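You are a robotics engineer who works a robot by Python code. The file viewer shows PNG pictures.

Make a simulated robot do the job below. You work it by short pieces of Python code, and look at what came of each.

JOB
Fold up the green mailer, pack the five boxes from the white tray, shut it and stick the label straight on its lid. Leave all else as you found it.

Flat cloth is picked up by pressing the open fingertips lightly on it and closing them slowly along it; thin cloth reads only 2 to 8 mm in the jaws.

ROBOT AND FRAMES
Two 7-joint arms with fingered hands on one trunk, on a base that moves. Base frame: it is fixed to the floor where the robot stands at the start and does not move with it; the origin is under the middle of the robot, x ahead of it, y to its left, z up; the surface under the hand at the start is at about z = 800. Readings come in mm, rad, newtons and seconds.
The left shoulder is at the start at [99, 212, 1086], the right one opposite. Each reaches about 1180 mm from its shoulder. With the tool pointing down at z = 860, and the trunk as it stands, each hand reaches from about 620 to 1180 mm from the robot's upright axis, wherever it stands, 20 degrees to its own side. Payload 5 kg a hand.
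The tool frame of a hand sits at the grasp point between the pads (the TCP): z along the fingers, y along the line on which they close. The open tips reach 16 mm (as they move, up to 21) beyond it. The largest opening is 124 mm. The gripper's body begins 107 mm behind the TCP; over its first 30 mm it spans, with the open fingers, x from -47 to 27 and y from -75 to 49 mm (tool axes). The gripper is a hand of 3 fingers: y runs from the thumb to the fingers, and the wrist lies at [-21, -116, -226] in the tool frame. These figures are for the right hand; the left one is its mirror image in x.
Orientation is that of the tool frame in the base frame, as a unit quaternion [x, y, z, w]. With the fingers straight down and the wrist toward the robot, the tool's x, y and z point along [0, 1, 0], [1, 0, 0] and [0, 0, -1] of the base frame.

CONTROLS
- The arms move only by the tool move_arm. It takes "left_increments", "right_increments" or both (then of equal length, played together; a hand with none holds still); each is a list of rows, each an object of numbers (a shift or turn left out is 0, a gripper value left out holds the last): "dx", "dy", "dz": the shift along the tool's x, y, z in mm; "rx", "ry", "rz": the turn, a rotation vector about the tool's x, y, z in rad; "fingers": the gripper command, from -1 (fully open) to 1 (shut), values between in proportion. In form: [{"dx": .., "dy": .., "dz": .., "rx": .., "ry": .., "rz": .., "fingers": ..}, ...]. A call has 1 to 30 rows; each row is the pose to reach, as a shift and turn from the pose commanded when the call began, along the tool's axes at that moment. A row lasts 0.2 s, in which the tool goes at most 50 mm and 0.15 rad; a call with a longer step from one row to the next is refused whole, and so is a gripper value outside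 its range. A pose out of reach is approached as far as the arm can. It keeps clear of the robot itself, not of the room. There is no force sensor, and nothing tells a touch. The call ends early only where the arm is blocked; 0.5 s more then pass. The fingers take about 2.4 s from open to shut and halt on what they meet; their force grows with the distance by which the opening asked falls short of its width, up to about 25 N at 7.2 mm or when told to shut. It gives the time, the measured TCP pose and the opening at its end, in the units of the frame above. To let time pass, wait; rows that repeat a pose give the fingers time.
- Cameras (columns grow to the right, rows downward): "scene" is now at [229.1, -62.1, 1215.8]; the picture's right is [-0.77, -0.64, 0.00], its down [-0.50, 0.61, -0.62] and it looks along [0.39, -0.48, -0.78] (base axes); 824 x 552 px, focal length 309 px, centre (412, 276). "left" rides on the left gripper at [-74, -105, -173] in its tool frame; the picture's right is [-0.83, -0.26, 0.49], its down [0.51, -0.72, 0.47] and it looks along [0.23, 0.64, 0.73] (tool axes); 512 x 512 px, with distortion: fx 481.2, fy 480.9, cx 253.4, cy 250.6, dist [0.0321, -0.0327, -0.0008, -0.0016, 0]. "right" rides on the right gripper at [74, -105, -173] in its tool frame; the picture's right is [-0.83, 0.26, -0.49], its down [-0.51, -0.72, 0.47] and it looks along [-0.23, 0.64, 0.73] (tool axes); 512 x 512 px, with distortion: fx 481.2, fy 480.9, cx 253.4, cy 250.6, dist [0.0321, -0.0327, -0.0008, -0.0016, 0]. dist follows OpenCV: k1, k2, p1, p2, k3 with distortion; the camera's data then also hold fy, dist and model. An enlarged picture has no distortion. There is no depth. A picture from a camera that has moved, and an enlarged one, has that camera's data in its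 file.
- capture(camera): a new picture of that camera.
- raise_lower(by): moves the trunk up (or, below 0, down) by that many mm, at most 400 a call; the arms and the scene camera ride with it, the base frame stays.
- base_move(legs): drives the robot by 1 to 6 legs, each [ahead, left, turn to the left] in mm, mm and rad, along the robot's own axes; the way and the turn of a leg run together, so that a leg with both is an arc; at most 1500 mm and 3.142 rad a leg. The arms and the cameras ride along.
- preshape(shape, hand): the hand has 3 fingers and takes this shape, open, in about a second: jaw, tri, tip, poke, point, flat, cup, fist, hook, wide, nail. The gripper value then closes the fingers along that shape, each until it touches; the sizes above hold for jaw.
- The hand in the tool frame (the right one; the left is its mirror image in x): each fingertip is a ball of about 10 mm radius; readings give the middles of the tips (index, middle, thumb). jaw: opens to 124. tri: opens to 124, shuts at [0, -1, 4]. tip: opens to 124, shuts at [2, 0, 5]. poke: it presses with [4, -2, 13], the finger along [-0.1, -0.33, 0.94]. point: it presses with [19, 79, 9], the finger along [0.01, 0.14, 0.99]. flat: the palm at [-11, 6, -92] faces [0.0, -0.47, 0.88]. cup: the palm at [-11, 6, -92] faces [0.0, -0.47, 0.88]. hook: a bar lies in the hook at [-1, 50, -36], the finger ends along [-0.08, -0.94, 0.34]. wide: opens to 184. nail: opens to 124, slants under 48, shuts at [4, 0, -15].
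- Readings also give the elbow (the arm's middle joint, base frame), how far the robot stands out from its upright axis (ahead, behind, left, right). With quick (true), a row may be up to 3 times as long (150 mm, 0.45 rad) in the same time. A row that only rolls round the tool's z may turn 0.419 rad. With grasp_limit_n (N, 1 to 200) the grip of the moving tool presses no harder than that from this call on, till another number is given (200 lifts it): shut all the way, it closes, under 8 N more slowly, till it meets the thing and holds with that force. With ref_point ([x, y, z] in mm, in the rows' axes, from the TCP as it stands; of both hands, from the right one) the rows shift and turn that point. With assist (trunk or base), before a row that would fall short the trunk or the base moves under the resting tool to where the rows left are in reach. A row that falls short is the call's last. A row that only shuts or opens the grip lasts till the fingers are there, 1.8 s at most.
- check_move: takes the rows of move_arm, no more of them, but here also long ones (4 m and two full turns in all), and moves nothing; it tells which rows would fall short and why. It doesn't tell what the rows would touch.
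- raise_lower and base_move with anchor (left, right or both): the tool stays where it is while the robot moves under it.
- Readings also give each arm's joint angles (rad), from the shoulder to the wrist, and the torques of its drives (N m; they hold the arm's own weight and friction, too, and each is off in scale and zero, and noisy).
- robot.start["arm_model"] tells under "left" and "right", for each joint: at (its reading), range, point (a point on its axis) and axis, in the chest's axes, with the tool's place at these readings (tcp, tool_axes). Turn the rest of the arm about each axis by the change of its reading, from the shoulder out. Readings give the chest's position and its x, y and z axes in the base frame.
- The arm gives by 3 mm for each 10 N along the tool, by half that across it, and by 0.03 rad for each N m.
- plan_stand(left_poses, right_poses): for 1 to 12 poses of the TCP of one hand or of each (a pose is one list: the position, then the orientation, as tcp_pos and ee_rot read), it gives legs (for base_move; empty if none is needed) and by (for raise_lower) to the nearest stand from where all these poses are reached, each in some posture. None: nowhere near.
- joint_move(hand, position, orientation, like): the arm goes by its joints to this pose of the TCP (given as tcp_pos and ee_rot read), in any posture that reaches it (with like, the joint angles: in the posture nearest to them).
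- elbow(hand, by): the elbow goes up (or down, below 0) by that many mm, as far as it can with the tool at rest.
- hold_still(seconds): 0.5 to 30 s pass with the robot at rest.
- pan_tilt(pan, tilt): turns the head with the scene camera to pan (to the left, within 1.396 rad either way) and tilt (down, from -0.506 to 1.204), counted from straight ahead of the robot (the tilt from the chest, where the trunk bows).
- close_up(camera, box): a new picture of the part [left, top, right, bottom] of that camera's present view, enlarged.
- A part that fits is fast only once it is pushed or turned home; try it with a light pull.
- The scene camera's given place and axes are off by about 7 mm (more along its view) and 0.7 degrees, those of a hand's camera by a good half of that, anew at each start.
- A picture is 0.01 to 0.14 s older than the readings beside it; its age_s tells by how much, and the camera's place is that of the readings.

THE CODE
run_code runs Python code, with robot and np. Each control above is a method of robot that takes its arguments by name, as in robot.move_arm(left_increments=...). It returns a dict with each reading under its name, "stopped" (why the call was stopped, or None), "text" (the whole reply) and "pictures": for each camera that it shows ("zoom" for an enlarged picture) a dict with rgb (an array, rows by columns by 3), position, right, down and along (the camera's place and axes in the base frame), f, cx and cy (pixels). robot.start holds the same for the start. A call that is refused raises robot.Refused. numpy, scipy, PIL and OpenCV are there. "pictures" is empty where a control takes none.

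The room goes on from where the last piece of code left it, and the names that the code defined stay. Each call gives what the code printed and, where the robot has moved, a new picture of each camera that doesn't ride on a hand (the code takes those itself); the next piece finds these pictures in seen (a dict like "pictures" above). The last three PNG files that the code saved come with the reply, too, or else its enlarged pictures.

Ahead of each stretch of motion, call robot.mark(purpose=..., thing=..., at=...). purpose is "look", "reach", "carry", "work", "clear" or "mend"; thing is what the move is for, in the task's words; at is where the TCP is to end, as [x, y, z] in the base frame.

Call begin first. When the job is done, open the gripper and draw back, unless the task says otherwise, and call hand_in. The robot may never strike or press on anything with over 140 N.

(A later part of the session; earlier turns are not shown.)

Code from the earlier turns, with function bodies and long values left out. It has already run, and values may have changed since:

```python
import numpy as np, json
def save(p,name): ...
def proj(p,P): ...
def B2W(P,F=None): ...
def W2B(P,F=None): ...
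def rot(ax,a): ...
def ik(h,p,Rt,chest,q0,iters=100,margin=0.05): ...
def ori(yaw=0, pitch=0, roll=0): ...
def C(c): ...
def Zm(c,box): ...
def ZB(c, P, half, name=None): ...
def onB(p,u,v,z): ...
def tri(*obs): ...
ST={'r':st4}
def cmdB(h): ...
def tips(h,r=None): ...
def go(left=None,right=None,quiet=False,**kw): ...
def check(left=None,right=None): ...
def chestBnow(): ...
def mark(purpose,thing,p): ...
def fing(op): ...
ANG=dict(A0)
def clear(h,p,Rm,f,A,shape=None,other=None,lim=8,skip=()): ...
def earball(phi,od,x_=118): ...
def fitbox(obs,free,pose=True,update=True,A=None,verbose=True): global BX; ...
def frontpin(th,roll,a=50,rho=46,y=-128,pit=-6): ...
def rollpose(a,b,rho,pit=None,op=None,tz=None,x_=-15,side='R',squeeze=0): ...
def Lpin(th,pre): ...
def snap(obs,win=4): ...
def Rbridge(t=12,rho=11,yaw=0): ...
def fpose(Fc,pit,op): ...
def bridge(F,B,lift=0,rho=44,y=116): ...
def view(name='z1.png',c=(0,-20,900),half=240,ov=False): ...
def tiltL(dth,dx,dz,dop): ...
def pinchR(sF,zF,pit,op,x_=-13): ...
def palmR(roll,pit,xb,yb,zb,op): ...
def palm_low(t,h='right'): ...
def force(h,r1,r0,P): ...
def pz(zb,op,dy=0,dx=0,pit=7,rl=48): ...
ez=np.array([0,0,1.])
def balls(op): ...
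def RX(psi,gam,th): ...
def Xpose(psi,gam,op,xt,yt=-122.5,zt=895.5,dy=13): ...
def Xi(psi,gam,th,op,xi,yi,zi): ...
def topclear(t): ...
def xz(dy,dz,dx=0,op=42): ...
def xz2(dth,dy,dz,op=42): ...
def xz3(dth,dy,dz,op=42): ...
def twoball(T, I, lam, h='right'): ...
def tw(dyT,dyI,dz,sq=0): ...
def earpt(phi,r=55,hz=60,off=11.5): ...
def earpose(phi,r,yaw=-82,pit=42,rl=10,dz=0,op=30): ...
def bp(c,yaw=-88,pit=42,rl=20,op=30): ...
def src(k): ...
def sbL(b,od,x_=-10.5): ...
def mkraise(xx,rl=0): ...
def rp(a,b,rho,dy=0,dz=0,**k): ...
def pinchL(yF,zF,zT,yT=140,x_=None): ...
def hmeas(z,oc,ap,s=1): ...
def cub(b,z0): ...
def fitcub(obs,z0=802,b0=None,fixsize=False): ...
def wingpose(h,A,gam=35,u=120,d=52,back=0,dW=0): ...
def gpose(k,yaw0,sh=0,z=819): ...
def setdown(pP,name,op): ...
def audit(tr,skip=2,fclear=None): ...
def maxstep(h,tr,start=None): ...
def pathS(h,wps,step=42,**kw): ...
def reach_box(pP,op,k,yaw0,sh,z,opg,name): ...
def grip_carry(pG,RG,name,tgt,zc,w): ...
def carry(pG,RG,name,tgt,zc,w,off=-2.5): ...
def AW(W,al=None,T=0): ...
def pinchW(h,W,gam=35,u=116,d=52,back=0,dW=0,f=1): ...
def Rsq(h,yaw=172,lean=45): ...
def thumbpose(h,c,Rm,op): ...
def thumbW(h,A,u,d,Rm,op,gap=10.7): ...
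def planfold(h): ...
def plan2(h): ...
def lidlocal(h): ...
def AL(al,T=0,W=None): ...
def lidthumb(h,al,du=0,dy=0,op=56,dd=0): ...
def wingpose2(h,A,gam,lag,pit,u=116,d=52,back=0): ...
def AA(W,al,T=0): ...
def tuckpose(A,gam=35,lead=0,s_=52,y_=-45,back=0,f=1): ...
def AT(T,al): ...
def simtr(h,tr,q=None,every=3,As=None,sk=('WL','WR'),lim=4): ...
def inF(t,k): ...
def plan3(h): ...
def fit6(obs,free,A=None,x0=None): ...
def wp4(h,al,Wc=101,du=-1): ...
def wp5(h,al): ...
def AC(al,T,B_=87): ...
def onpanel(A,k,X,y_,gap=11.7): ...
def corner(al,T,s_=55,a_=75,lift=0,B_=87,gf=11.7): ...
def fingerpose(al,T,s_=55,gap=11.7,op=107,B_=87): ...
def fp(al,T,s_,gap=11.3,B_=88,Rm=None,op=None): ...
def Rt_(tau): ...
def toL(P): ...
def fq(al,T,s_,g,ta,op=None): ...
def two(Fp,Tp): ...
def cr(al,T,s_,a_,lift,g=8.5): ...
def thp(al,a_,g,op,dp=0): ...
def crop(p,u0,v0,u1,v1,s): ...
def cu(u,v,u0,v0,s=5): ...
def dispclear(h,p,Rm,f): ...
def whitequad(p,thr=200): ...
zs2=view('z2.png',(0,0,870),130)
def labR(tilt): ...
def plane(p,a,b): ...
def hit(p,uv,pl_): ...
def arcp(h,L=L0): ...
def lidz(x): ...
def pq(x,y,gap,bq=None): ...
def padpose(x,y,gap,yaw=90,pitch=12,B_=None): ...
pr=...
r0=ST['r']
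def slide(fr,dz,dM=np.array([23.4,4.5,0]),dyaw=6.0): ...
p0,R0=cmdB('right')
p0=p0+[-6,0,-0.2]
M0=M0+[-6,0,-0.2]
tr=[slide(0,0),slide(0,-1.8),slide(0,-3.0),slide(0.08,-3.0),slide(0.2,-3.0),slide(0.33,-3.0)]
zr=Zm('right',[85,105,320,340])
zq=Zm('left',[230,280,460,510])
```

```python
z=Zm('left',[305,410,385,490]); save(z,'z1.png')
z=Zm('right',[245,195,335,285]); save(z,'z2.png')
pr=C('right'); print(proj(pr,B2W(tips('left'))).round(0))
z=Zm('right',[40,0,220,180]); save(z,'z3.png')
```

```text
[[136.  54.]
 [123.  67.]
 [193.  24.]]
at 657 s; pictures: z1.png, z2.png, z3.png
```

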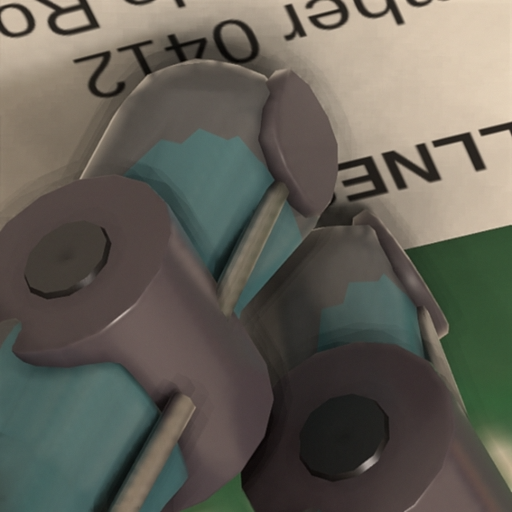

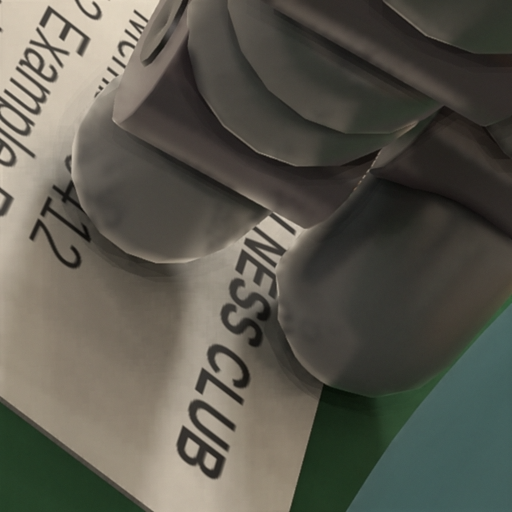

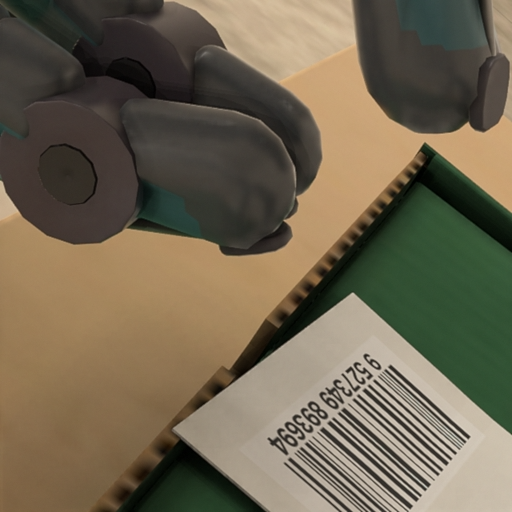

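```python
def Lpose(pb,tau=50,op=30,yaw=-180,roll=0,k=1):
    Rm=ori(yaw,-(90-tau),roll); b=balls(op)*[-1,1,1]; return np.array(pb,float)-Rm@b[k],Rm,fing(op)
tL=Lpose((-104,-32,878)); print((tL[0]+(balls(30)*[-1,1,1])@tL[1].T).round(1),clear('left',*tL,ANG,lim=15))
pL,RLc=cmdB('left')
trL=pathS('left',[Lpose((-108,-28,902),40,22),tL],step=14,rstep=0.07); print(len(trL)); simtr('left',trL,every=3,lim=6,sk=())
p0,R0=cmdB('right'); tP=padpose(15,-78,-7.5,90)
trR=[(p0+[0,0,5],R0,-1),(p0+[-1,-8,14],R0,-1)]+pathS('right',[padpose(15,-62,9,90),padpose(15,-78,4,90)],step=22,start=(p0+[-1,-8,14],R0,-1))+[padpose(15,-78,g,90) for g in (-1,-4.5,-7)]
print(len(trR),maxstep('right',trR),[clear('right',*t,ANG,other=trL[-1],lim=6) for t in trR])
n=max(len(trL),len(trR)); ck=check(left=trL+[trL[-1]]*(n-len(trL)),right=trR+[trR[-1]]*(n-len(trR)))
if 'every row is in reach' in ck['text']:
    mark('mend','label',trL[-1][0]); go(left=trL,right=trR)
    print(force('right',ST['r'],r0,trR[-1][0])[0])
    pr=C('right'); save(pr,'r.png'); pl=C('left'); save(pl,'l.png'); zr=ZB('right',[-85,-25,883],35,'z1.png')
```

```text
[[-104.    -7.7  878.4]
 [-104.   -32.   878. ]
 [ -65.8  -16.   911.9]] {'i2-F': 9, 'm2-F': 9, 'i2-lid': 13, 'm2-lid': 13, 'i2-T': 13, 'm2-T': 13}
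8
l 0 [ 1.93  0.46 -1.91  2.34 -2.26  1.48  2.12] 0.0 {}
l 3 [ 1.95  0.46 -1.88  2.27 -2.04  1.42  1.95] 0.0 {}
l 6 [ 1.92  0.47 -1.85  2.16 -1.85  1.36  1.79] 0.0 {}
l 7 [ 1.92  0.47 -1.85  2.14 -1.83  1.35  1.77] 0.0 {}
9 (np.float64(21.797887156624373), 0.008897130353825299) [{'i2-lid': 0, 'm2-lid': 0}, {}, {}, {}, {}, {'i2-lid': 4, 'm2-lid': 4}, {'i2-lid': -1, 'm2-lid': -1}, {'i2-lid': -4, 'm2-lid': -4}, {'i2-lid': -7, 'm2-lid': -7}]
check 9 every row is in reach
left fingertips at the last pose, as now bent (base frame): [[370.0, -317.0, 884.0], [365.0, -340.0, 885.0], [392.0, -332.0, 906.0]]
right fingertips at the last pose, as now bent (base frame): [[446.0, -412.0, 886.0], [470.0, -418.0, 888.0], [415.0, -551.0, 859.0]]
L tcp [-87.2 -16.1 897.9] err [ 0.6 -0.1 -0.3] rot err [-0.004  0.007 -0.001] open 29.0 elbow [-100.  391. 1254.]
   tips [[-103.1, -7.6, 878.7], [-104.0, -31.7, 878.2], [-64.9, -15.7, 911.4]] q [1.913, 0.471, -1.847, 2.135, -1.824, 1.349, 1.758]
R tcp [  10.7 -148.6  878.7] err [-0.5  0.2  4.7] rot err [ 0.014 -0.009 -0.001] open 116.6 elbow [-320. -585. 1178.]
   tips [[1.7, -78.1, 889.7], [27.1, -77.4, 892.7], [10.5, -219.6, 861.2]] q [1.587, 0.977, -1.517, 1.775, -1.051, 0.803, 1.916]
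[-1.  -1.  -6.2]
at 665 s; pictures: scene, r.png, l.png, z1.png
```

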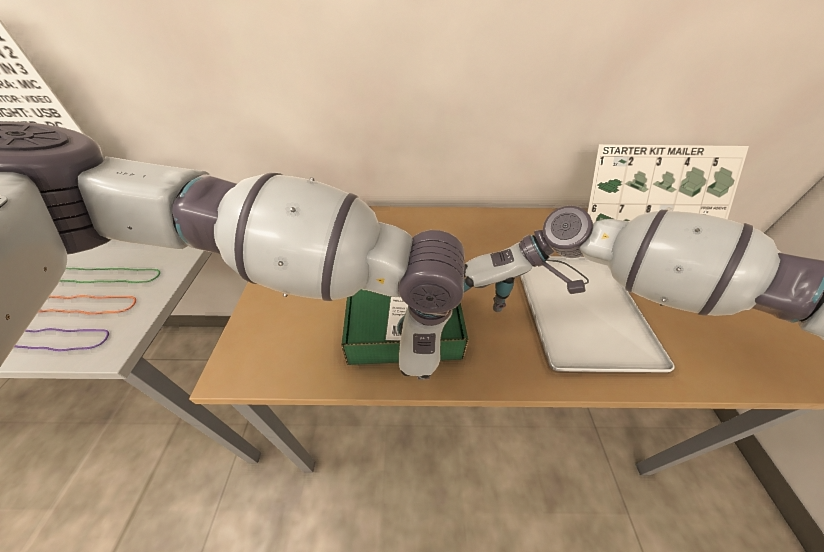

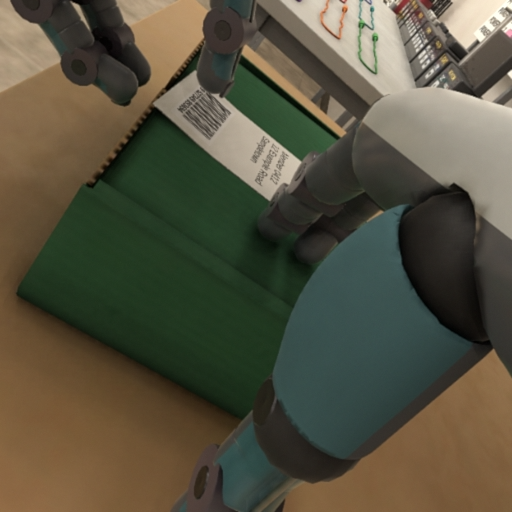

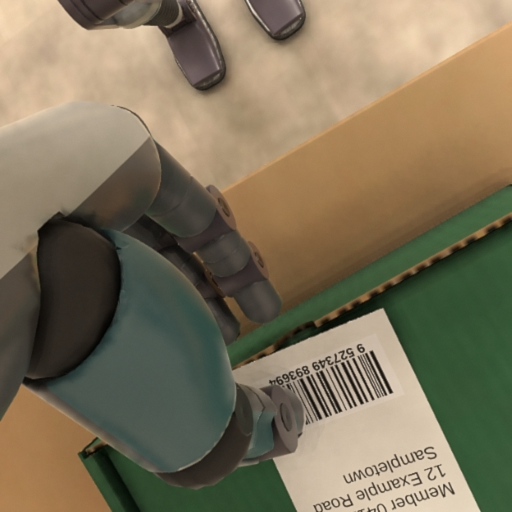

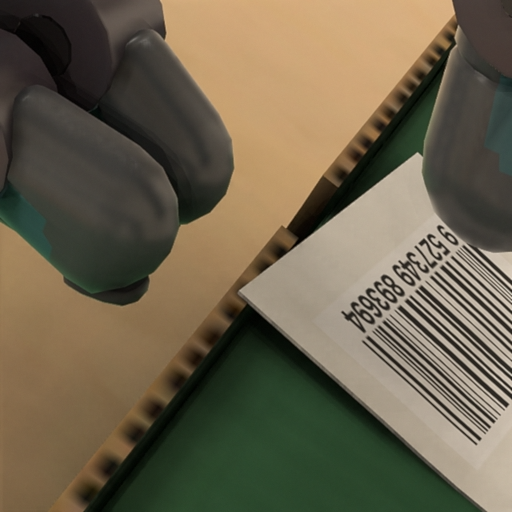

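```python
tl=tips('left'); print(proj(zr,B2W(tl)).round(0), 'px/mm', zr['f']/((B2W(tl[1])-zr['position'])@zr['along']))
print('corner',tri((zr,238,292),(pl,232,373)),onB(zr,238,292,882.8).round(1))
print('wall outer',[onB(zr,u,v,881.5).round(1) for u,v in [(52,508),(285,227),(323,178),(452,22)]],'inner',[onB(zr,u,v,881.5).round(1) for u,v in [(80,511),(298,238),(337,187)]])
zq=Zm('left',[210,280,350,420]); save(zq,'z1.png'); print(proj(zq,B2W(tl)).round(0))
print(W2B(zr['position']).round(0),W2B(pl['position']).round(0))
```

```text
[[171. 157.]
 [105. 214.]
 [507. 170.]] px/mm 7.5487107261265916
corner (array([-82.1, -34.7, 882.8]), [2.4, 2.4]) [-84.5 -35.7 882.8]
wall outer [array([-85.7, -98.3, 881.5]), array([-85.1,  -9.1, 881.5]), array([-85.2,  12.1, 881.5]), array([-84.7, 101.5, 881.5])] inner [array([-83.3, -95.8, 881.5]), array([-82.8,  -9.4, 881.5]), array([-82.8,  12.6, 881.5])]
[[168.  75.]
 [ 12. 158.]
 [226. 472.]]
[ -74. -289. 1018.] [-119.   56. 1093.]
at 667 s; pictures: z1.png
```

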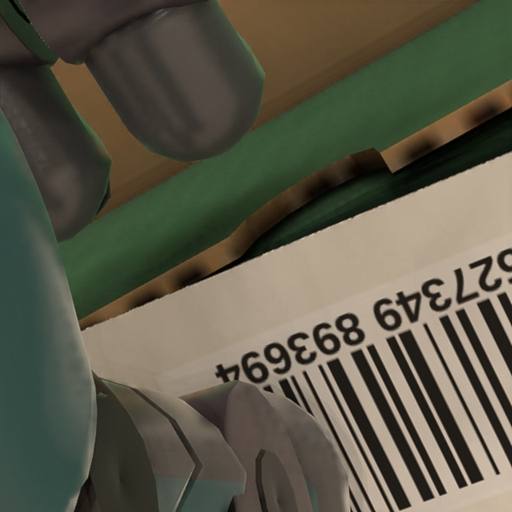

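```python
pl_=[(-98.5,-33.5,878),(-95,-34.5,878.5),(-93.8,-34.5,880),(-93.5,-34.5,882),(-93.2,-34.5,884),(-92.7,-34.5,885.5),(-92,-34.5,887),(-91,-34.5,889),(-90,-34.5,892),(-88.5,-34.5,896),(-87,-34.5,901)]
tr=[Lpose(p) for p in pl_]
mark('mend','label',tr[-1][0]); go(left=tr)
pr=C('right'); zr=ZB('right',[-45,-15,890],65,'z1.png'); pl=C('left'); save(pl,'l.png')
```

```text
L tcp [-70.9 -17.3 921. ] err [-0.2  1.2 -0.2] rot err [-0.004  0.007 -0.001] open 28.4 elbow [ -99.  393. 1267.]
   tips [[-86.0, -8.7, 902.0], [-85.3, -33.3, 901.6], [-48.6, -16.9, 934.5]] q [1.953, 0.473, -1.822, 2.114, -1.768, 1.36, 1.723]
at 672 s; pictures: scene, z1.png, l.png
```

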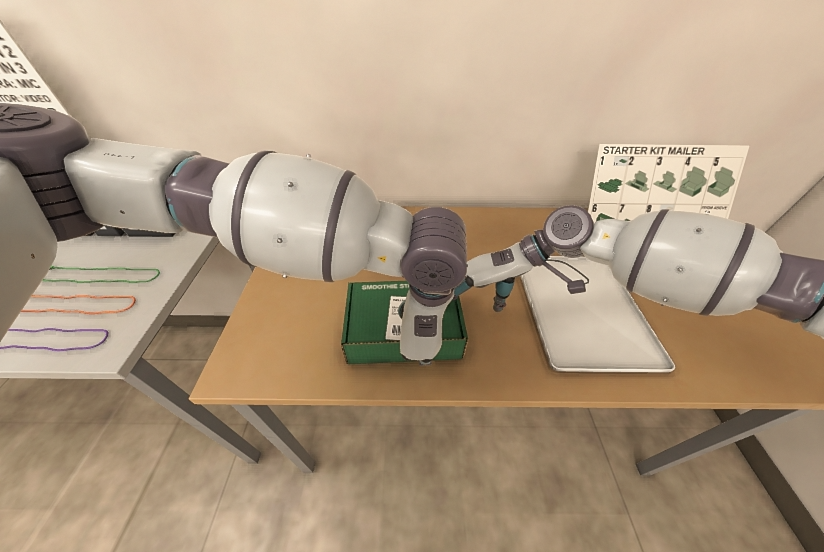

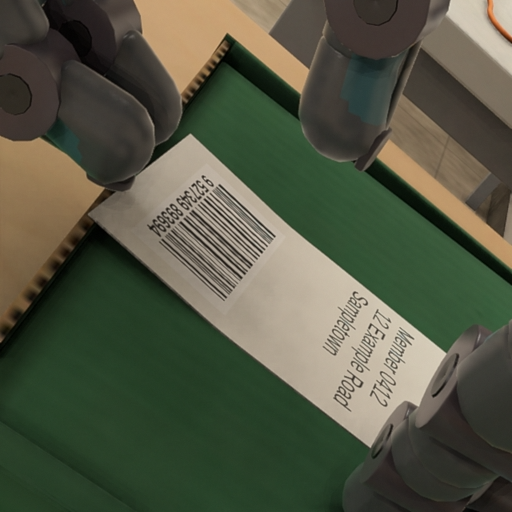

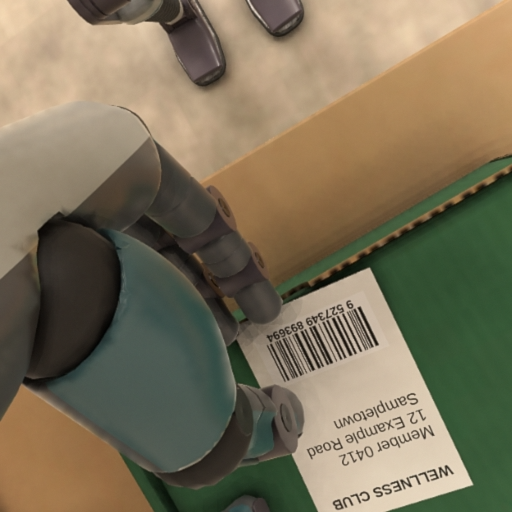

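```python
za=ZB('right',[-55,0,882],42,'z1.png'); zb=Zm('left',[225,255,485,512]); save(zb,'z2.png'); zc=ZB('right',[-80,-35,882],13,'z3.png')
```

```text
at 677 s; pictures: z1.png, z2.png, z3.png
```

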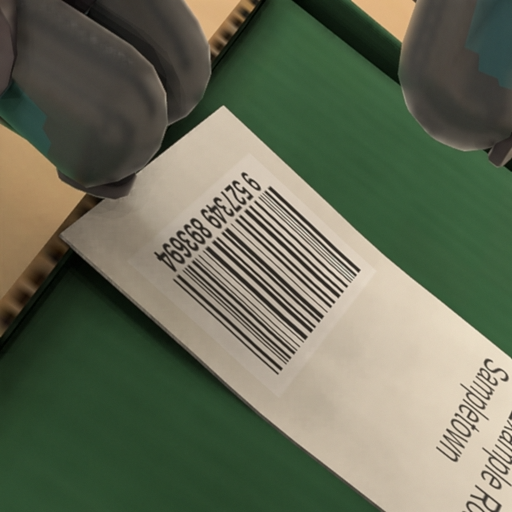

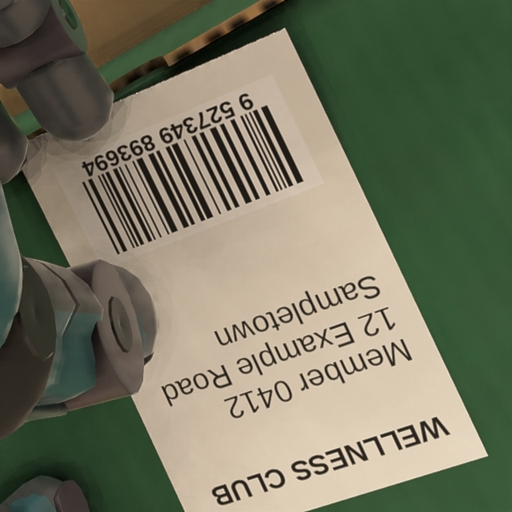

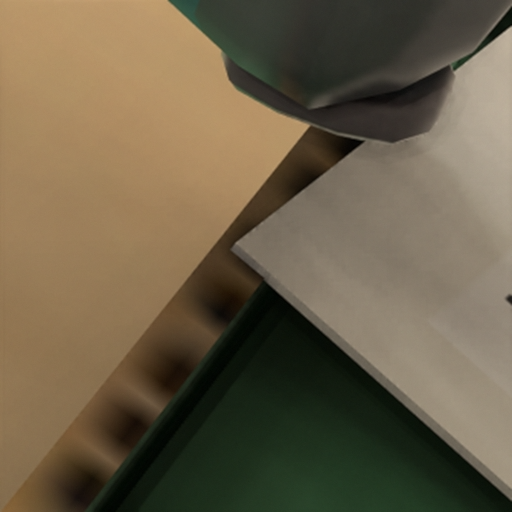

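```python
for nm,a,b in [('nearL',(223,106),(285,28)),('bar farL',(360,270),(302,181)),('bar nearL',(272,187),(268,107)),('bar farR',(276,373),(117,253)),('bar nearR',(174,279),(83,182)),('S',(497,361),(378,288)),('n',(448,460),(216,337))]:
    X,e=tri((za,*a),(zb,*b)); print(nm,X,e,'above lid',round(X[2]-lidz(X[0]),1))
print('corner',onB(zc,236,243,882.5).round(1),'wall outer',onB(zc,213,250,881.5).round(1),'inner',onB(zc,262,283,881.5).round(1))
print('farL',onB(zb,487,456,882.5).round(1),onB(zb,272,511,882.5).round(1))
```

```text
nearL [-73.2  40.4 882.3] [0.3, 0.3] above lid 4.0
bar farL [-38.4  24.4 880.6] [0.3, 0.3] above lid 1.1
bar nearL [-58.6  26.9 881.7] [0.4, 0.4] above lid 2.9
bar farR [-44.2 -26.  880.7] [0.4, 0.4] above lid 1.4
bar nearR [-64.6 -23.6 881.9] [0.4, 0.4] above lid 3.3
S [ -8.1  26.8 882.2] [0.9, 0.9] above lid 1.6
n [-13.  -15.1 880.8] [0.2, 0.2] above lid 0.4
corner [-82.8 -33.1 882.5] wall outer [-83.5 -33.3 881.5] inner [-80.7 -33.  881.5]
farL [ 40.5  27.9 882.5] [ 32.  -25.9 882.5]
at 677 s; pictures: none, as the robot has not moved
```

```python
zn=Zm('left',[255,255,355,325]); save(zn,'z1.png'); print(zn['rgb'].shape)
zs=view('z2.png',(0,0,870),130); print(ST['r']['right_fingertips'],tips('right').round(1))
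```

```text
(512, 512, 3)
[[9.2, 71.2, 4.2], [-16.3, 72.5, 3.4], [0.4, -73.1, 1.3]] [[   1.8  -77.7  890.4]
 [  27.2  -77.1  893.3]
 [  10.  -219.3  862.2]]
at 680 s; pictures: z1.png, z2.png
```

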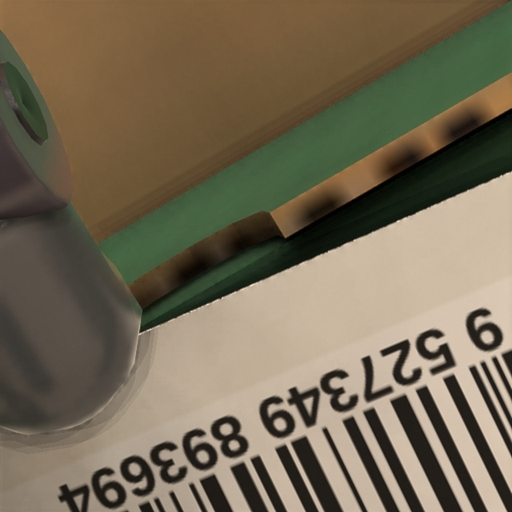

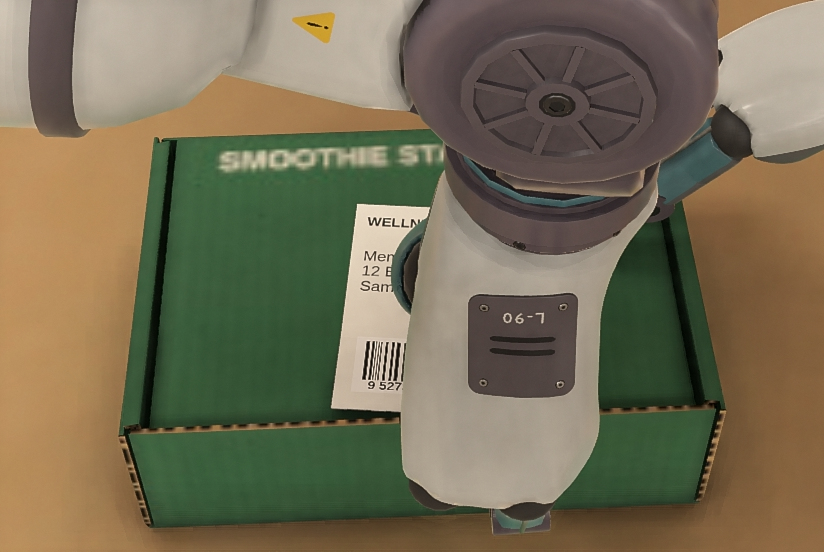

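```python
print('notch L end',onB(zn,271,211,881.5).round(1),onB(zn,286,237,881.5).round(1),'wall',onB(zn,511,73,881.5).round(1),'label edge',[onB(zn,u,v,882.3).round(1) for u,v in [(141,332),(320,255),(511,171)]])
print('tuck face',onB(zn,200,290,872).round(1), 'lid edge?',onB(zn,330,238,878).round(1))
print('scene notch',onB(zs2,399,421,881.5).round(1),onB(zs2,448,419,881.5).round(1),onB(zs2,424,434,872).round(1))
print(ST['r']['left_fingertips'])
for yaw in (-195,-198):
    t=Lpose((-88,1,881),55,30,yaw,k=0); print(yaw,(t[0]+(balls(30)*[-1,1,1])@t[1].T).round(1).tolist(),clear('left',*t,ANG,lim=8)); print(ik('left',t[0],t[1],chestBnow(),ST['r']['left_joint angles'],100,0.02))
```

```text
notch L end [-81.7  11.4 881.5] [-78.9  11.3 881.5] wall [-81.6  37.6 881.5] label edge [array([-78. ,  -5.6, 882.3]), array([-75.9,  13.4, 882.3]), array([-73.8,  32.9, 882.3])]
tuck face [-7.76e+01 -7.00e-01  8.72e+02] lid edge? [-76.3  14.3 878. ]
scene notch [-82.7  10.3 881.5] [-82.7 -10.6 881.5] [-8.38e+01 -2.00e-01  8.72e+02]
[[-8.7, 23.7, 5.0], [15.9, 23.5, 5.8], [-0.4, -25.8, 3.8]]
-195 [[-88.0, 1.0, 881.0], [-94.3, -22.5, 880.6], [-50.5, -17.6, 911.1]] {'i2-F': -7, 'm2-F': -1, 'i2-lid': -2, 'm2-lid': 4, 'i2-T': -2, 'm2-T': 4}
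(array([ 1.94130353,  0.50003662, -1.85082978,  2.09131399, -1.70807076,
        1.3356712 ,  1.40115831]), np.float64(0.00015683897821574326))
-198 [[-88.0, 1.0, 881.0], [-95.5, -22.1, 880.6], [-51.5, -19.6, 911.1]] {'i2-F': -7, 'm2-F': 1, 'i2-lid': -2, 'm2-lid': 5, 'i2-T': -2, 'm2-T': 5}
(array([ 1.94424499,  0.502324  , -1.85468718,  2.09585891, -1.70825326,
        1.33416675,  1.35100053]), np.float64(0.0008300124002502598))
at 680 s; pictures: none, as the robot has not moved
```

```python
IP=lambda x,z_,y=-0.2,yaw=-199,tau=55,op=30: Lpose((x,y,z_),tau,op,yaw,k=0)
tr=pathS('left',[IP(-97,897,-4,-187,52),IP(-99,886,-0.5,-196,54.5),IP(-97,881)],step=8,rstep=0.09,ease=False)+[IP(-93.5,881),IP(-91,881),IP(-89.5,881)]
print(len(tr),[clear('left',*t,ANG,lim=3) for t in tr]); r1=ST['r']
mark('mend','label',tr[-1][0]); go(left=tr)
print(ST['r']['left_fingertips'],force('left',ST['r'],r1,tr[-1][0])[0])
zr=ZB('right',[-75,-10,885],36,'z1.png'); zn=Zm('left',[215,270,355,410]); save(zn,'z2.png')
```

```text
8 [{}, {}, {}, {}, {'i2-F': 2}, {'i2-F': -1}, {'i2-F': -4, 'i2-lid': 1, 'i2-T': 1}, {'i2-F': -5, 'm2-F': 2, 'i2-lid': -1, 'i2-T': -1}]
L tcp [-75.5 -12.7 899.7] err [-0.2  1.2  0.4] rot err [ 0.001  0.005 -0.002] open 29.2 elbow [-105.  406. 1265.]
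   tips [[-90.5, 1.1, 880.1], [-96.2, -21.7, 881.4], [-53.3, -19.9, 911.3]] q [1.934, 0.501, -1.852, 2.093, -1.705, 1.339, 1.328]
[[-8.1, 26.5, 5.5], [15.3, 24.1, 5.6], [-0.4, -25.8, 3.8]] [1.8 1.5 2.6]
at 684 s; pictures: scene, z1.png, z2.png
```

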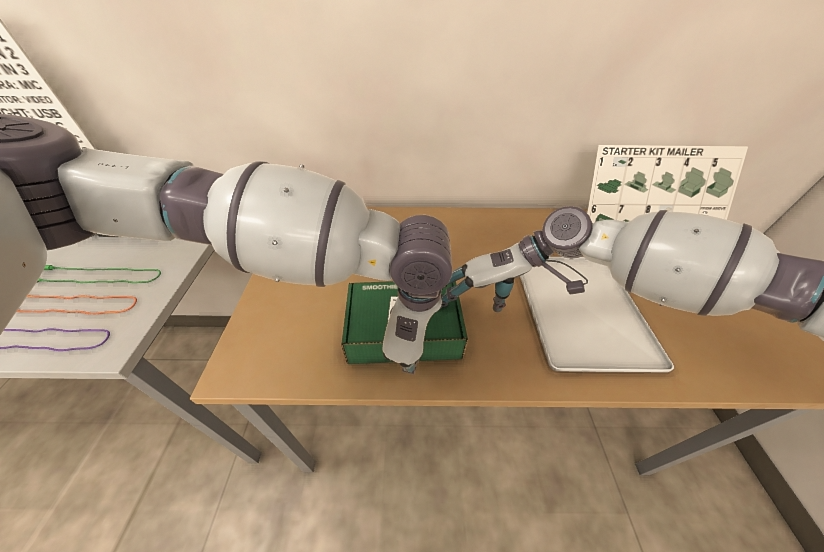

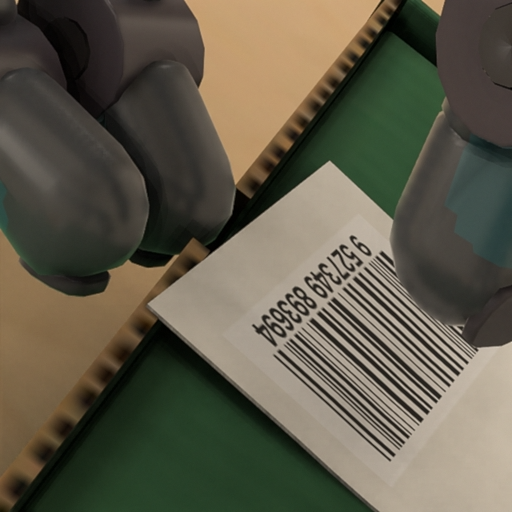

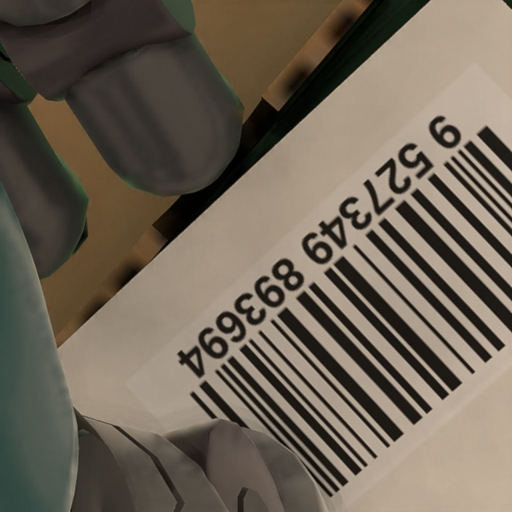

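```python
print('R: wall outer',[onB(zr,u,v,881.5).round(1) for u,v in [(0,478),(194,238),(235,186),(385,0)]],'corner',onB(zr,149,303,882.5).round(1),'nearL',onB(zr,330,161,882.3).round(1))
print('L: notch ends outer',[onB(zn,u,v,881.5).round(1) for u,v in [(263,97),(152,226),(340,3)]],'label edge',[onB(zn,u,v,882.3).round(1) for u,v in [(58,347),(215,200),(428,0)]])
tl=tips('left'); print(proj(zn,B2W(tl)).round(0),proj(zr,B2W(tl)).round(0),zn['f']/((B2W(tl[0])-zn['position'])@zn['along']))
print(tips('right').round(1))
```

```text
R: wall outer [array([-84.3, -86.9, 881.5]), array([-83.7, -10.2, 881.5]), array([-83.7,  11.8, 881.5]), array([-82.9, 118.9, 881.5])] corner [-83.1 -35.3 882.5] nearL [-74.6  39.5 882.3]
L: notch ends outer [array([-80.6,  11.6, 881.5]), array([-80.8, -10.7, 881.5]), array([-80.9,  27. , 881.5])] label edge [array([-79.9, -31. , 882.3]), array([-76.8,  -2.3, 882.3]), array([-72.9,  34.4, 882.3])]
[[155. 106.]
 [ 12. 208.]
 [219. 509.]] [[171. 188.]
 [ 91. 209.]
 [481. 239.]] 7.7953949221159755
[[   1.5  -77.8  890.7]
 [  26.5  -77.4  891.9]
 [   9.7 -219.3  862.5]]
at 684 s; pictures: none, as the robot has not moved
```

```python
tr=[IP(x,z_,-0.9) for x,z_ in [(-87.2,882.3),(-85.7,883.3),(-84.3,884.8),(-82.8,886.8),(-81.2,889.3),(-79.8,892.5),(-78.5,896.5),(-77.3,901)]]
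mark('mend','label',tr[-1][0]); go(left=tr)
print(ST['r']['left_fingertips'])
zr=ZB('right',[-40,-10,890],68,'z1.png'); zn=Zm('left',[215,240,487,512]); save(zn,'z2.png')
```

```text
L tcp [-62.7 -14.2 918.1] err [ 0.4  0.4 -1.2] rot err [-0.     0.003 -0.004] open 29.2 elbow [-103.  410. 1272.]
   tips [[-77.2, -0.8, 899.7], [-83.4, -23.2, 899.8], [-40.5, -21.5, 929.7]] q [1.953, 0.506, -1.827, 2.075, -1.67, 1.358, 1.299]
[[-7.9, 25.4, 4.7], [15.3, 24.1, 5.6], [-0.4, -25.8, 3.8]]
at 689 s; pictures: scene, z1.png, z2.png
```

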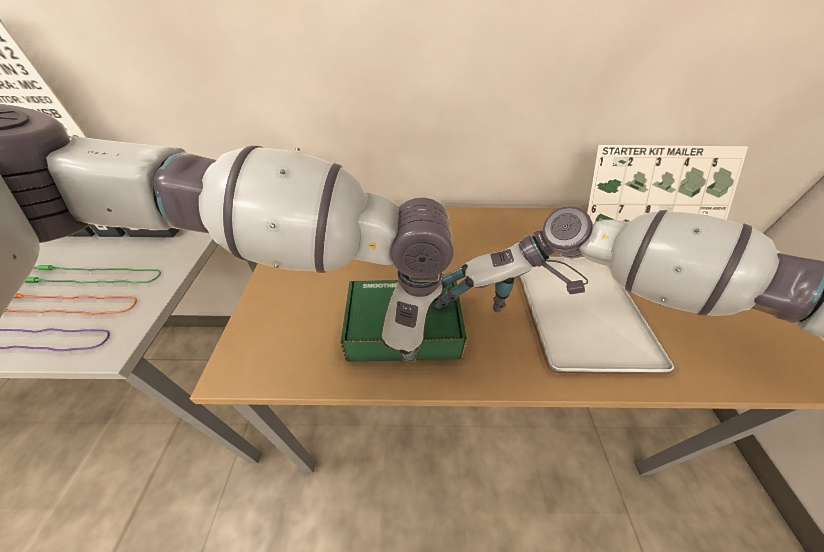

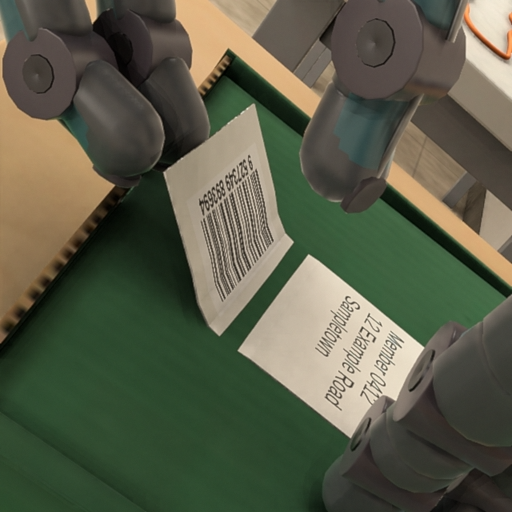

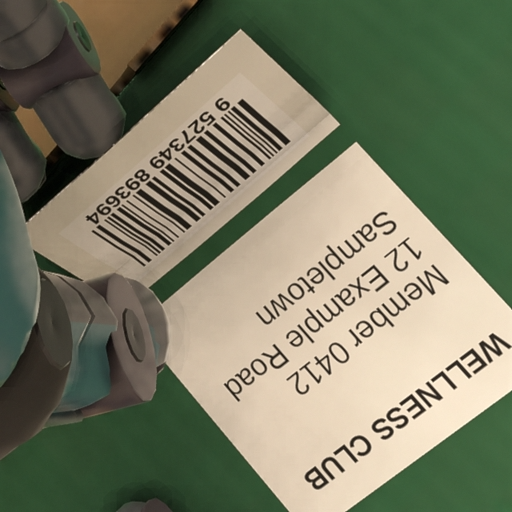

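```python
for nm,a,b in [('nearL',(254,104),(241,28)),('nearR',(164,171),(30,222)),('bar farL',(273,240),(288,142)),('bar nearL',(257,171),(240,102)),('bar farR',(224,300),(136,264)),('bar nearR',(201,222),(93,229)),('gapL1',(294,242),(340,125)),('gapL2',(309,254),(357,142)),('S',(352,300),(388,218))]:
    X,e=tri((zr,*a),(zn,*b)); print(nm,X,e,'above lid',round(X[2]-lidz(X[0]),1))
print('R: wall outer',[onB(zr,u,v,881.5).round(1) for u,v in [(0,325),(112,190),(226,52)]])
print('right edge flat',[onB(zr,u,v,881.5).round(1) for u,v in [(238,351),(350,437)]],'left edge flat',[onB(zn,u,v,881.5).round(1) for u,v in [(357,142),(511,308)]],'farR',onB(zn,290,511,882.5).round(1),onB(zn,345,511,882.5).round(1),onB(zn,511,390,882.5).round(1))
print(tips('left').round(1))
z=ZB('right',[-62,-15,898],30,'z1.png'); z=Zm('left',[205,270,305,370]); save(z,'z2.png')
```

```text
nearL [-61.8  40.9 903.8] [0.1, 0.1] above lid 25.1
nearR [-71.2 -29.9 901.9] [1.1, 1.1] above lid 23.5
bar farL [-35.2  24.8 881.4] [0.4, 0.4] above lid 1.7
bar nearL [-50.8  26.3 894.3] [0.2, 0.2] above lid 15.2
bar farR [-42.5 -26.3 882.2] [0.5, 0.5] above lid 2.8
bar nearR [-57.7 -22.9 894.1] [0.4, 0.4] above lid 15.2
gapL1 [-28.4  36.4 880.1] [0.4, 0.4] above lid 0.2
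gapL2 [-22.7  35.9 880.3] [0.4, 0.4] above lid 0.2
S [ -5.2  26.5 881.1] [0.4, 0.4] above lid 0.4
R: wall outer [array([-81.8, -91.9, 881.5]), array([-80. , -13. , 881.5]), array([-76.9, 129.7, 881.5])]
right edge flat [array([-33.5, -42.3, 881.5]), array([  2.4, -43.9, 881.5])] left edge flat [array([-22.5,  36. , 881.5]), array([ 29.6,  29.2, 881.5])] farR [ 26.5 -47.  882.5] [ 35.5 -36.9 882.5] [ 42.1  14.3 882.5]
[[-7.720e+01 -8.000e-01  8.997e+02]
 [-8.340e+01 -2.320e+01  8.998e+02]
 [-4.050e+01 -2.150e+01  9.297e+02]]
at 692 s; pictures: z1.png, z2.png
```

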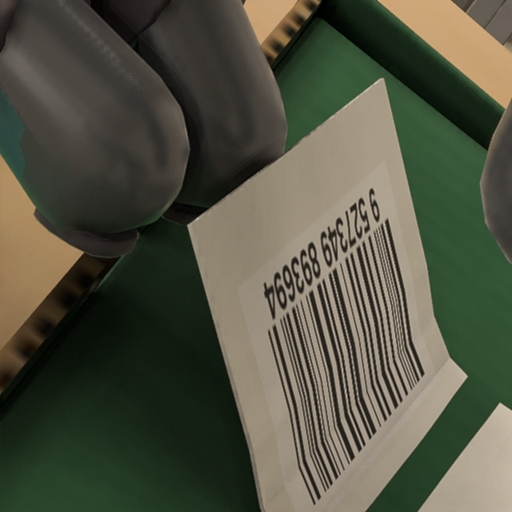

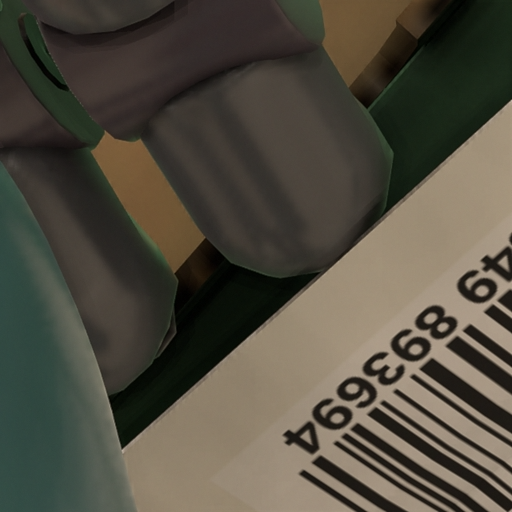

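```python
ks=[(-75,899.3,1,-197,55,30),(-72,898.5,4,-194,54,30),(-68.5,897.5,7.5,-191,53,23),(-65,897,10.5,-188.5,52,16),(-62,897,12,-187.5,52,9)]
tr=[IP(x,z_,y,yaw,tau,op) for x,z_,y,yaw,tau,op in ks]
tS=IP(-59.5,898.5,12,-187.5,52,0)
for t in tr+[tS]: print((t[0]+(balls((1-t[2])*62)*[-1,1,1])@t[1].T).round(1).tolist(),clear('left',*t,ANG,lim=7))
mark('mend','label',tr[-1][0]); go(left=tr)
zr=ZB('right',[-50,-5,895],45,'z1.png'); zn=Zm('left',[205,250,405,450]); save(zn,'z2.png')
```

```text
[[-75.0, 1.0, 899.3], [-82.1, -22.2, 898.9], [-38.2, -18.9, 929.4]] {'m2-F': 7}
[[-72.0, 4.0, 898.5], [-77.9, -19.6, 898.1], [-34.7, -13.9, 929.3]] {'m2-F': 7}
[[-68.5, 7.5, 897.5], [-73.1, -16.4, 897.1], [-36.3, -7.2, 924.8]] {'m2-F': 7}
[[-65.0, 10.5, 897.0], [-68.6, -13.5, 896.6], [-38.1, -1.9, 920.6]] {'m2-F': 6}
[[-62.0, 12.0, 897.0], [-65.1, -12.1, 896.6], [-40.4, 0.8, 916.3]] {'m2-F': 7}
[[-59.5, 12.0, 898.5], [-62.6, -12.1, 898.1], [-44.9, 1.7, 912.2]] {}
L tcp [-53.4   2.3 910.1] err [ 1.1 -0.3  0.3] rot err [-0.002  0.002 -0.001] open 15.5 elbow [-111.  420. 1266.]
   tips [[-62.2, 12.3, 897.8], [-65.6, -12.7, 897.1], [-38.0, 1.3, 918.6]] q [1.953, 0.529, -1.845, 2.093, -1.742, 1.332, 1.51]
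at 696 s; pictures: scene, z1.png, z2.png
```

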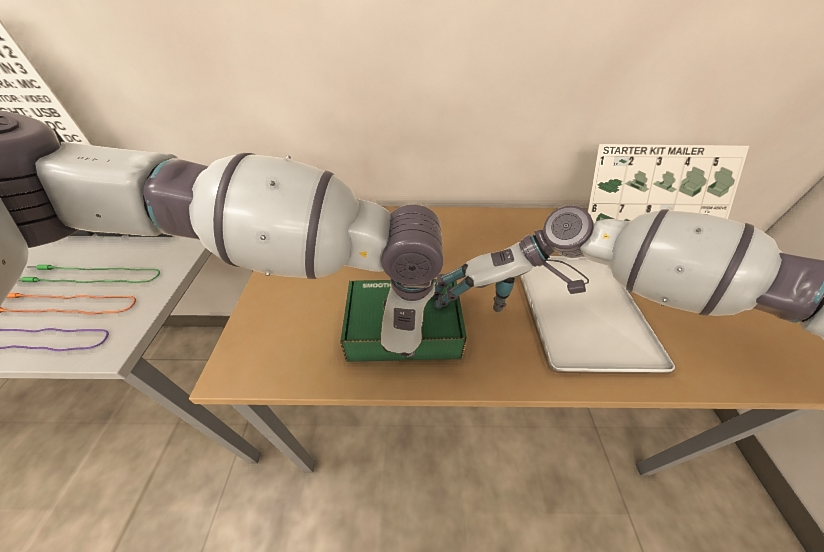

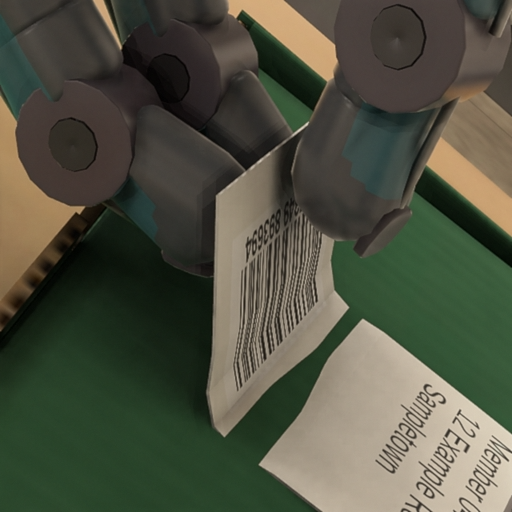

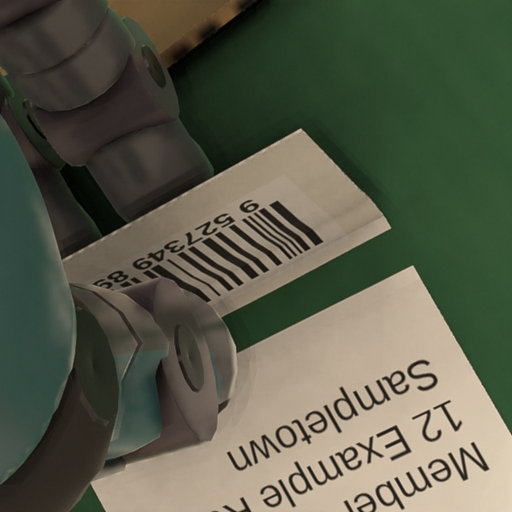

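```python
plR=plane(zr,(217,193),(305,127))
eL=hit(zn,(302,128),plR); eM=hit(zn,(130,222),plR); print(eL.round(1),eM.round(1),hit(zn,(64,261),plR).round(1))
print(tri((zr,236,390),(zn,120,300)) , onB(zr,224,436,879.8).round(1),onB(zn,391,228,879.8).round(1))
for t in [tS]:
    print(((eL-t[0])@t[1]).round(1),((eM-t[0])@t[1]).round(1), ((np.array([-33,3,880.5])-t[0])@t[1]).round(1))
```

```text
[-53.6  39.6 905.4] [-58.6   6.6 906.4] [-60.2  -6.6 907.9]
(array([-43. , -15.4, 876.8]), [2.8, 2.8]) [-39.6 -36.7 879.8] [-27.2  36.3 879.8]
[-36.4   4.2   0.6] [-3.   4.1 -0.5] [-2.8 -0.3 35.8]
at 696 s; pictures: none, as the robot has not moved
```

```python
tr=[IP(-59.3,894.3,12,-187.5,54.5,9),IP(-57.3,892.8,12,-187.5,57,9)]
tS=IP(-55.5,893.6,12,-187.5,57,0); tr+=[(tS[0],tS[1],fing(9)),(tS[0],tS[1],1)]
tr=[tr[0],tr[1],(tS[0],tS[1],1),(tS[0],tS[1],1),(tS[0],tS[1],1)]
print([clear('left',*t,ANG,lim=5) for t in tr[:3]])
mark('mend','label',tr[-1][0]); go(left=tr,grasp_limit_n=10)
print(ST['r']['left_fingertips'])
zr=ZB('right',[-45,-5,895],50,'z1.png'); zn=Zm('left',[205,250,435,480]); save(zn,'z2.png')
```

```text
[{'m1-F': 5}, {'m1-F': 4, 'm2-F': 5, 'i2-lid': 4, 'm2-lid': 4}, {'m1-F': 4, 'i2-lid': 4, 'm2-lid': 5}]
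L tcp [-50.3   2.3 903. ] err [ 0.3 -0.7 -0.1] rot err [-0.003  0.003 -0.006] open 0.0 elbow [-108.  414. 1263.]
   tips [[-53.0, 11.6, 894.6], [-56.9, -12.8, 893.9], [-41.2, 0.7, 905.4]] q [1.939, 0.524, -1.829, 2.028, -1.646, 1.346, 1.431]
[[-8.8, 7.8, 4.9], [15.9, 8.7, 5.3], [0.4, -9.1, 3.0]]
at 700 s; pictures: scene, z1.png, z2.png
```

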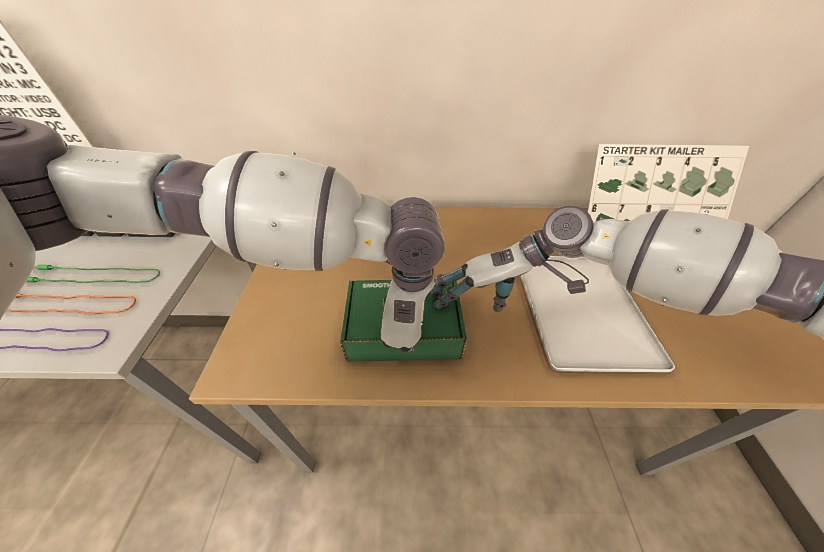

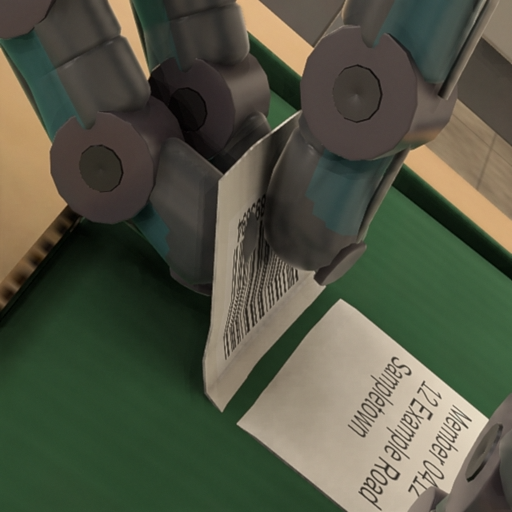

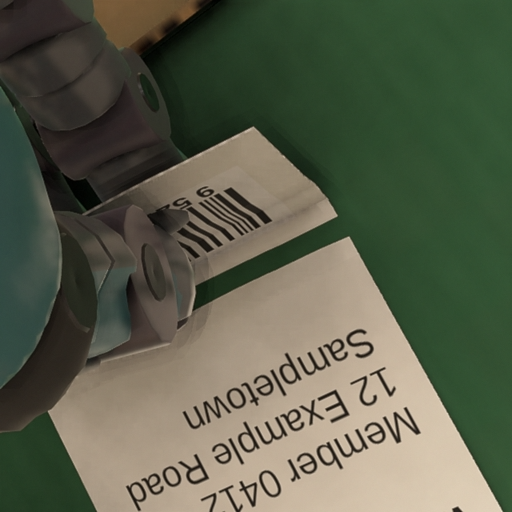

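```python
pP,RPe=cmdB('left'); ax_=np.array([np.cos(np.radians(-7.5)),np.sin(np.radians(-7.5)),0.035]); th=np.radians(65)
def peel(l): return (pP+l*((1-np.cos(th))*ax_+np.sin(th)*ez),RPe,1)
r1=ST['r']; tr=[peel(l) for l in (3,7,12,18,24,30)]
mark('mend','label',tr[-1][0]); go(left=tr)
print(ST['r']['left_fingertips'],force('left',ST['r'],r1,tr[-1][0])[0],force('right',ST['r'],r1,cmdB('right')[0])[0])
zr=ZB('right',[-25,-5,900],75,'z1.png'); zn=Zm('left',[205,230,485,510]); save(zn,'z2.png')
```

```text
L tcp [-32.8   1.7 931.3] err [0.7 0.9 0.4] rot err [-0.003  0.003 -0.005] open 0.0 elbow [-107.  416. 1276.]
   tips [[-33.5, 10.1, 923.4], [-38.5, -12.2, 924.4], [-23.2, 1.4, 933.4]] q [1.969, 0.522, -1.796, 2.0, -1.593, 1.377, 1.395]
[[-8.3, 5.8, 5.6], [14.5, 7.0, 3.8], [-1.0, -9.2, 3.4]] [ 0.4 -0.7  2.1] [ 0.3  0.6 -0.7]
at 704 s; pictures: scene, z1.png, z2.png
```

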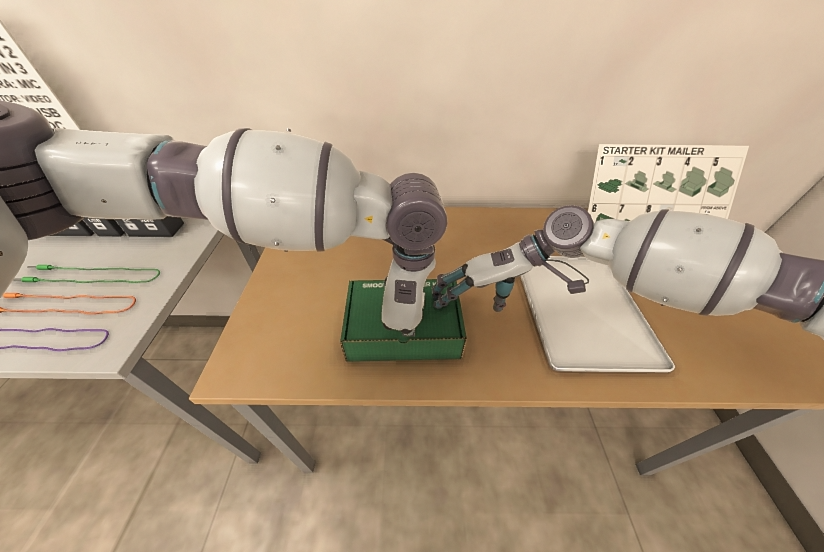

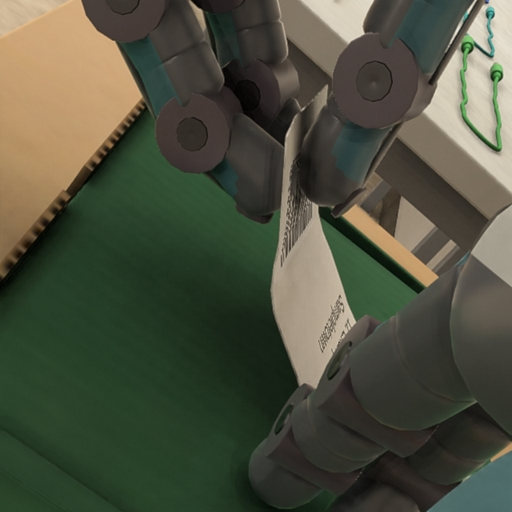

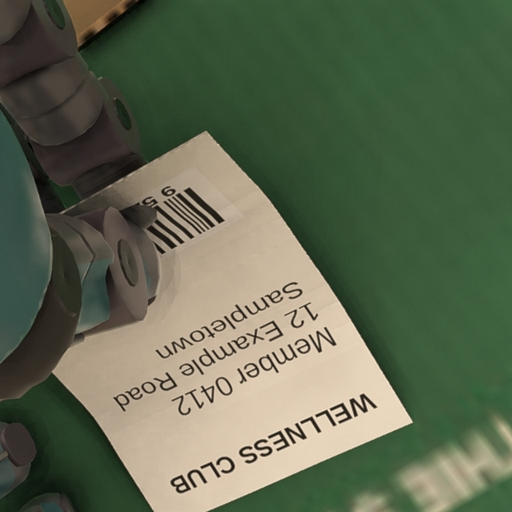

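```python
print('farL',onB(zn,413,421,882.7).round(1),'far edge',onB(zn,205,511,882.7).round(1),'right edge',onB(zn,153,511,882.7).round(1))
print('S',tri((zr,341,299),(zn,297,286)),'n',tri((zr,322,350),(zn,158,357)))
zs=view('z1.png',(0,0,870),130); pr=C('right'); save(pr,'r.png'); pl=C('left'); save(pl,'l.png')
```

```text
farL [ 59.4  24.8 882.7] far edge [ 50.2 -38.  882.7] right edge [ 42.7 -50.9 882.7]
S (array([ 11.4,  24.7, 894.4]), [1.1, 1.1]) n (array([  6.2, -17.5, 895. ]), [0.8, 0.8])
at 708 s; pictures: z1.png, r.png, l.png
```

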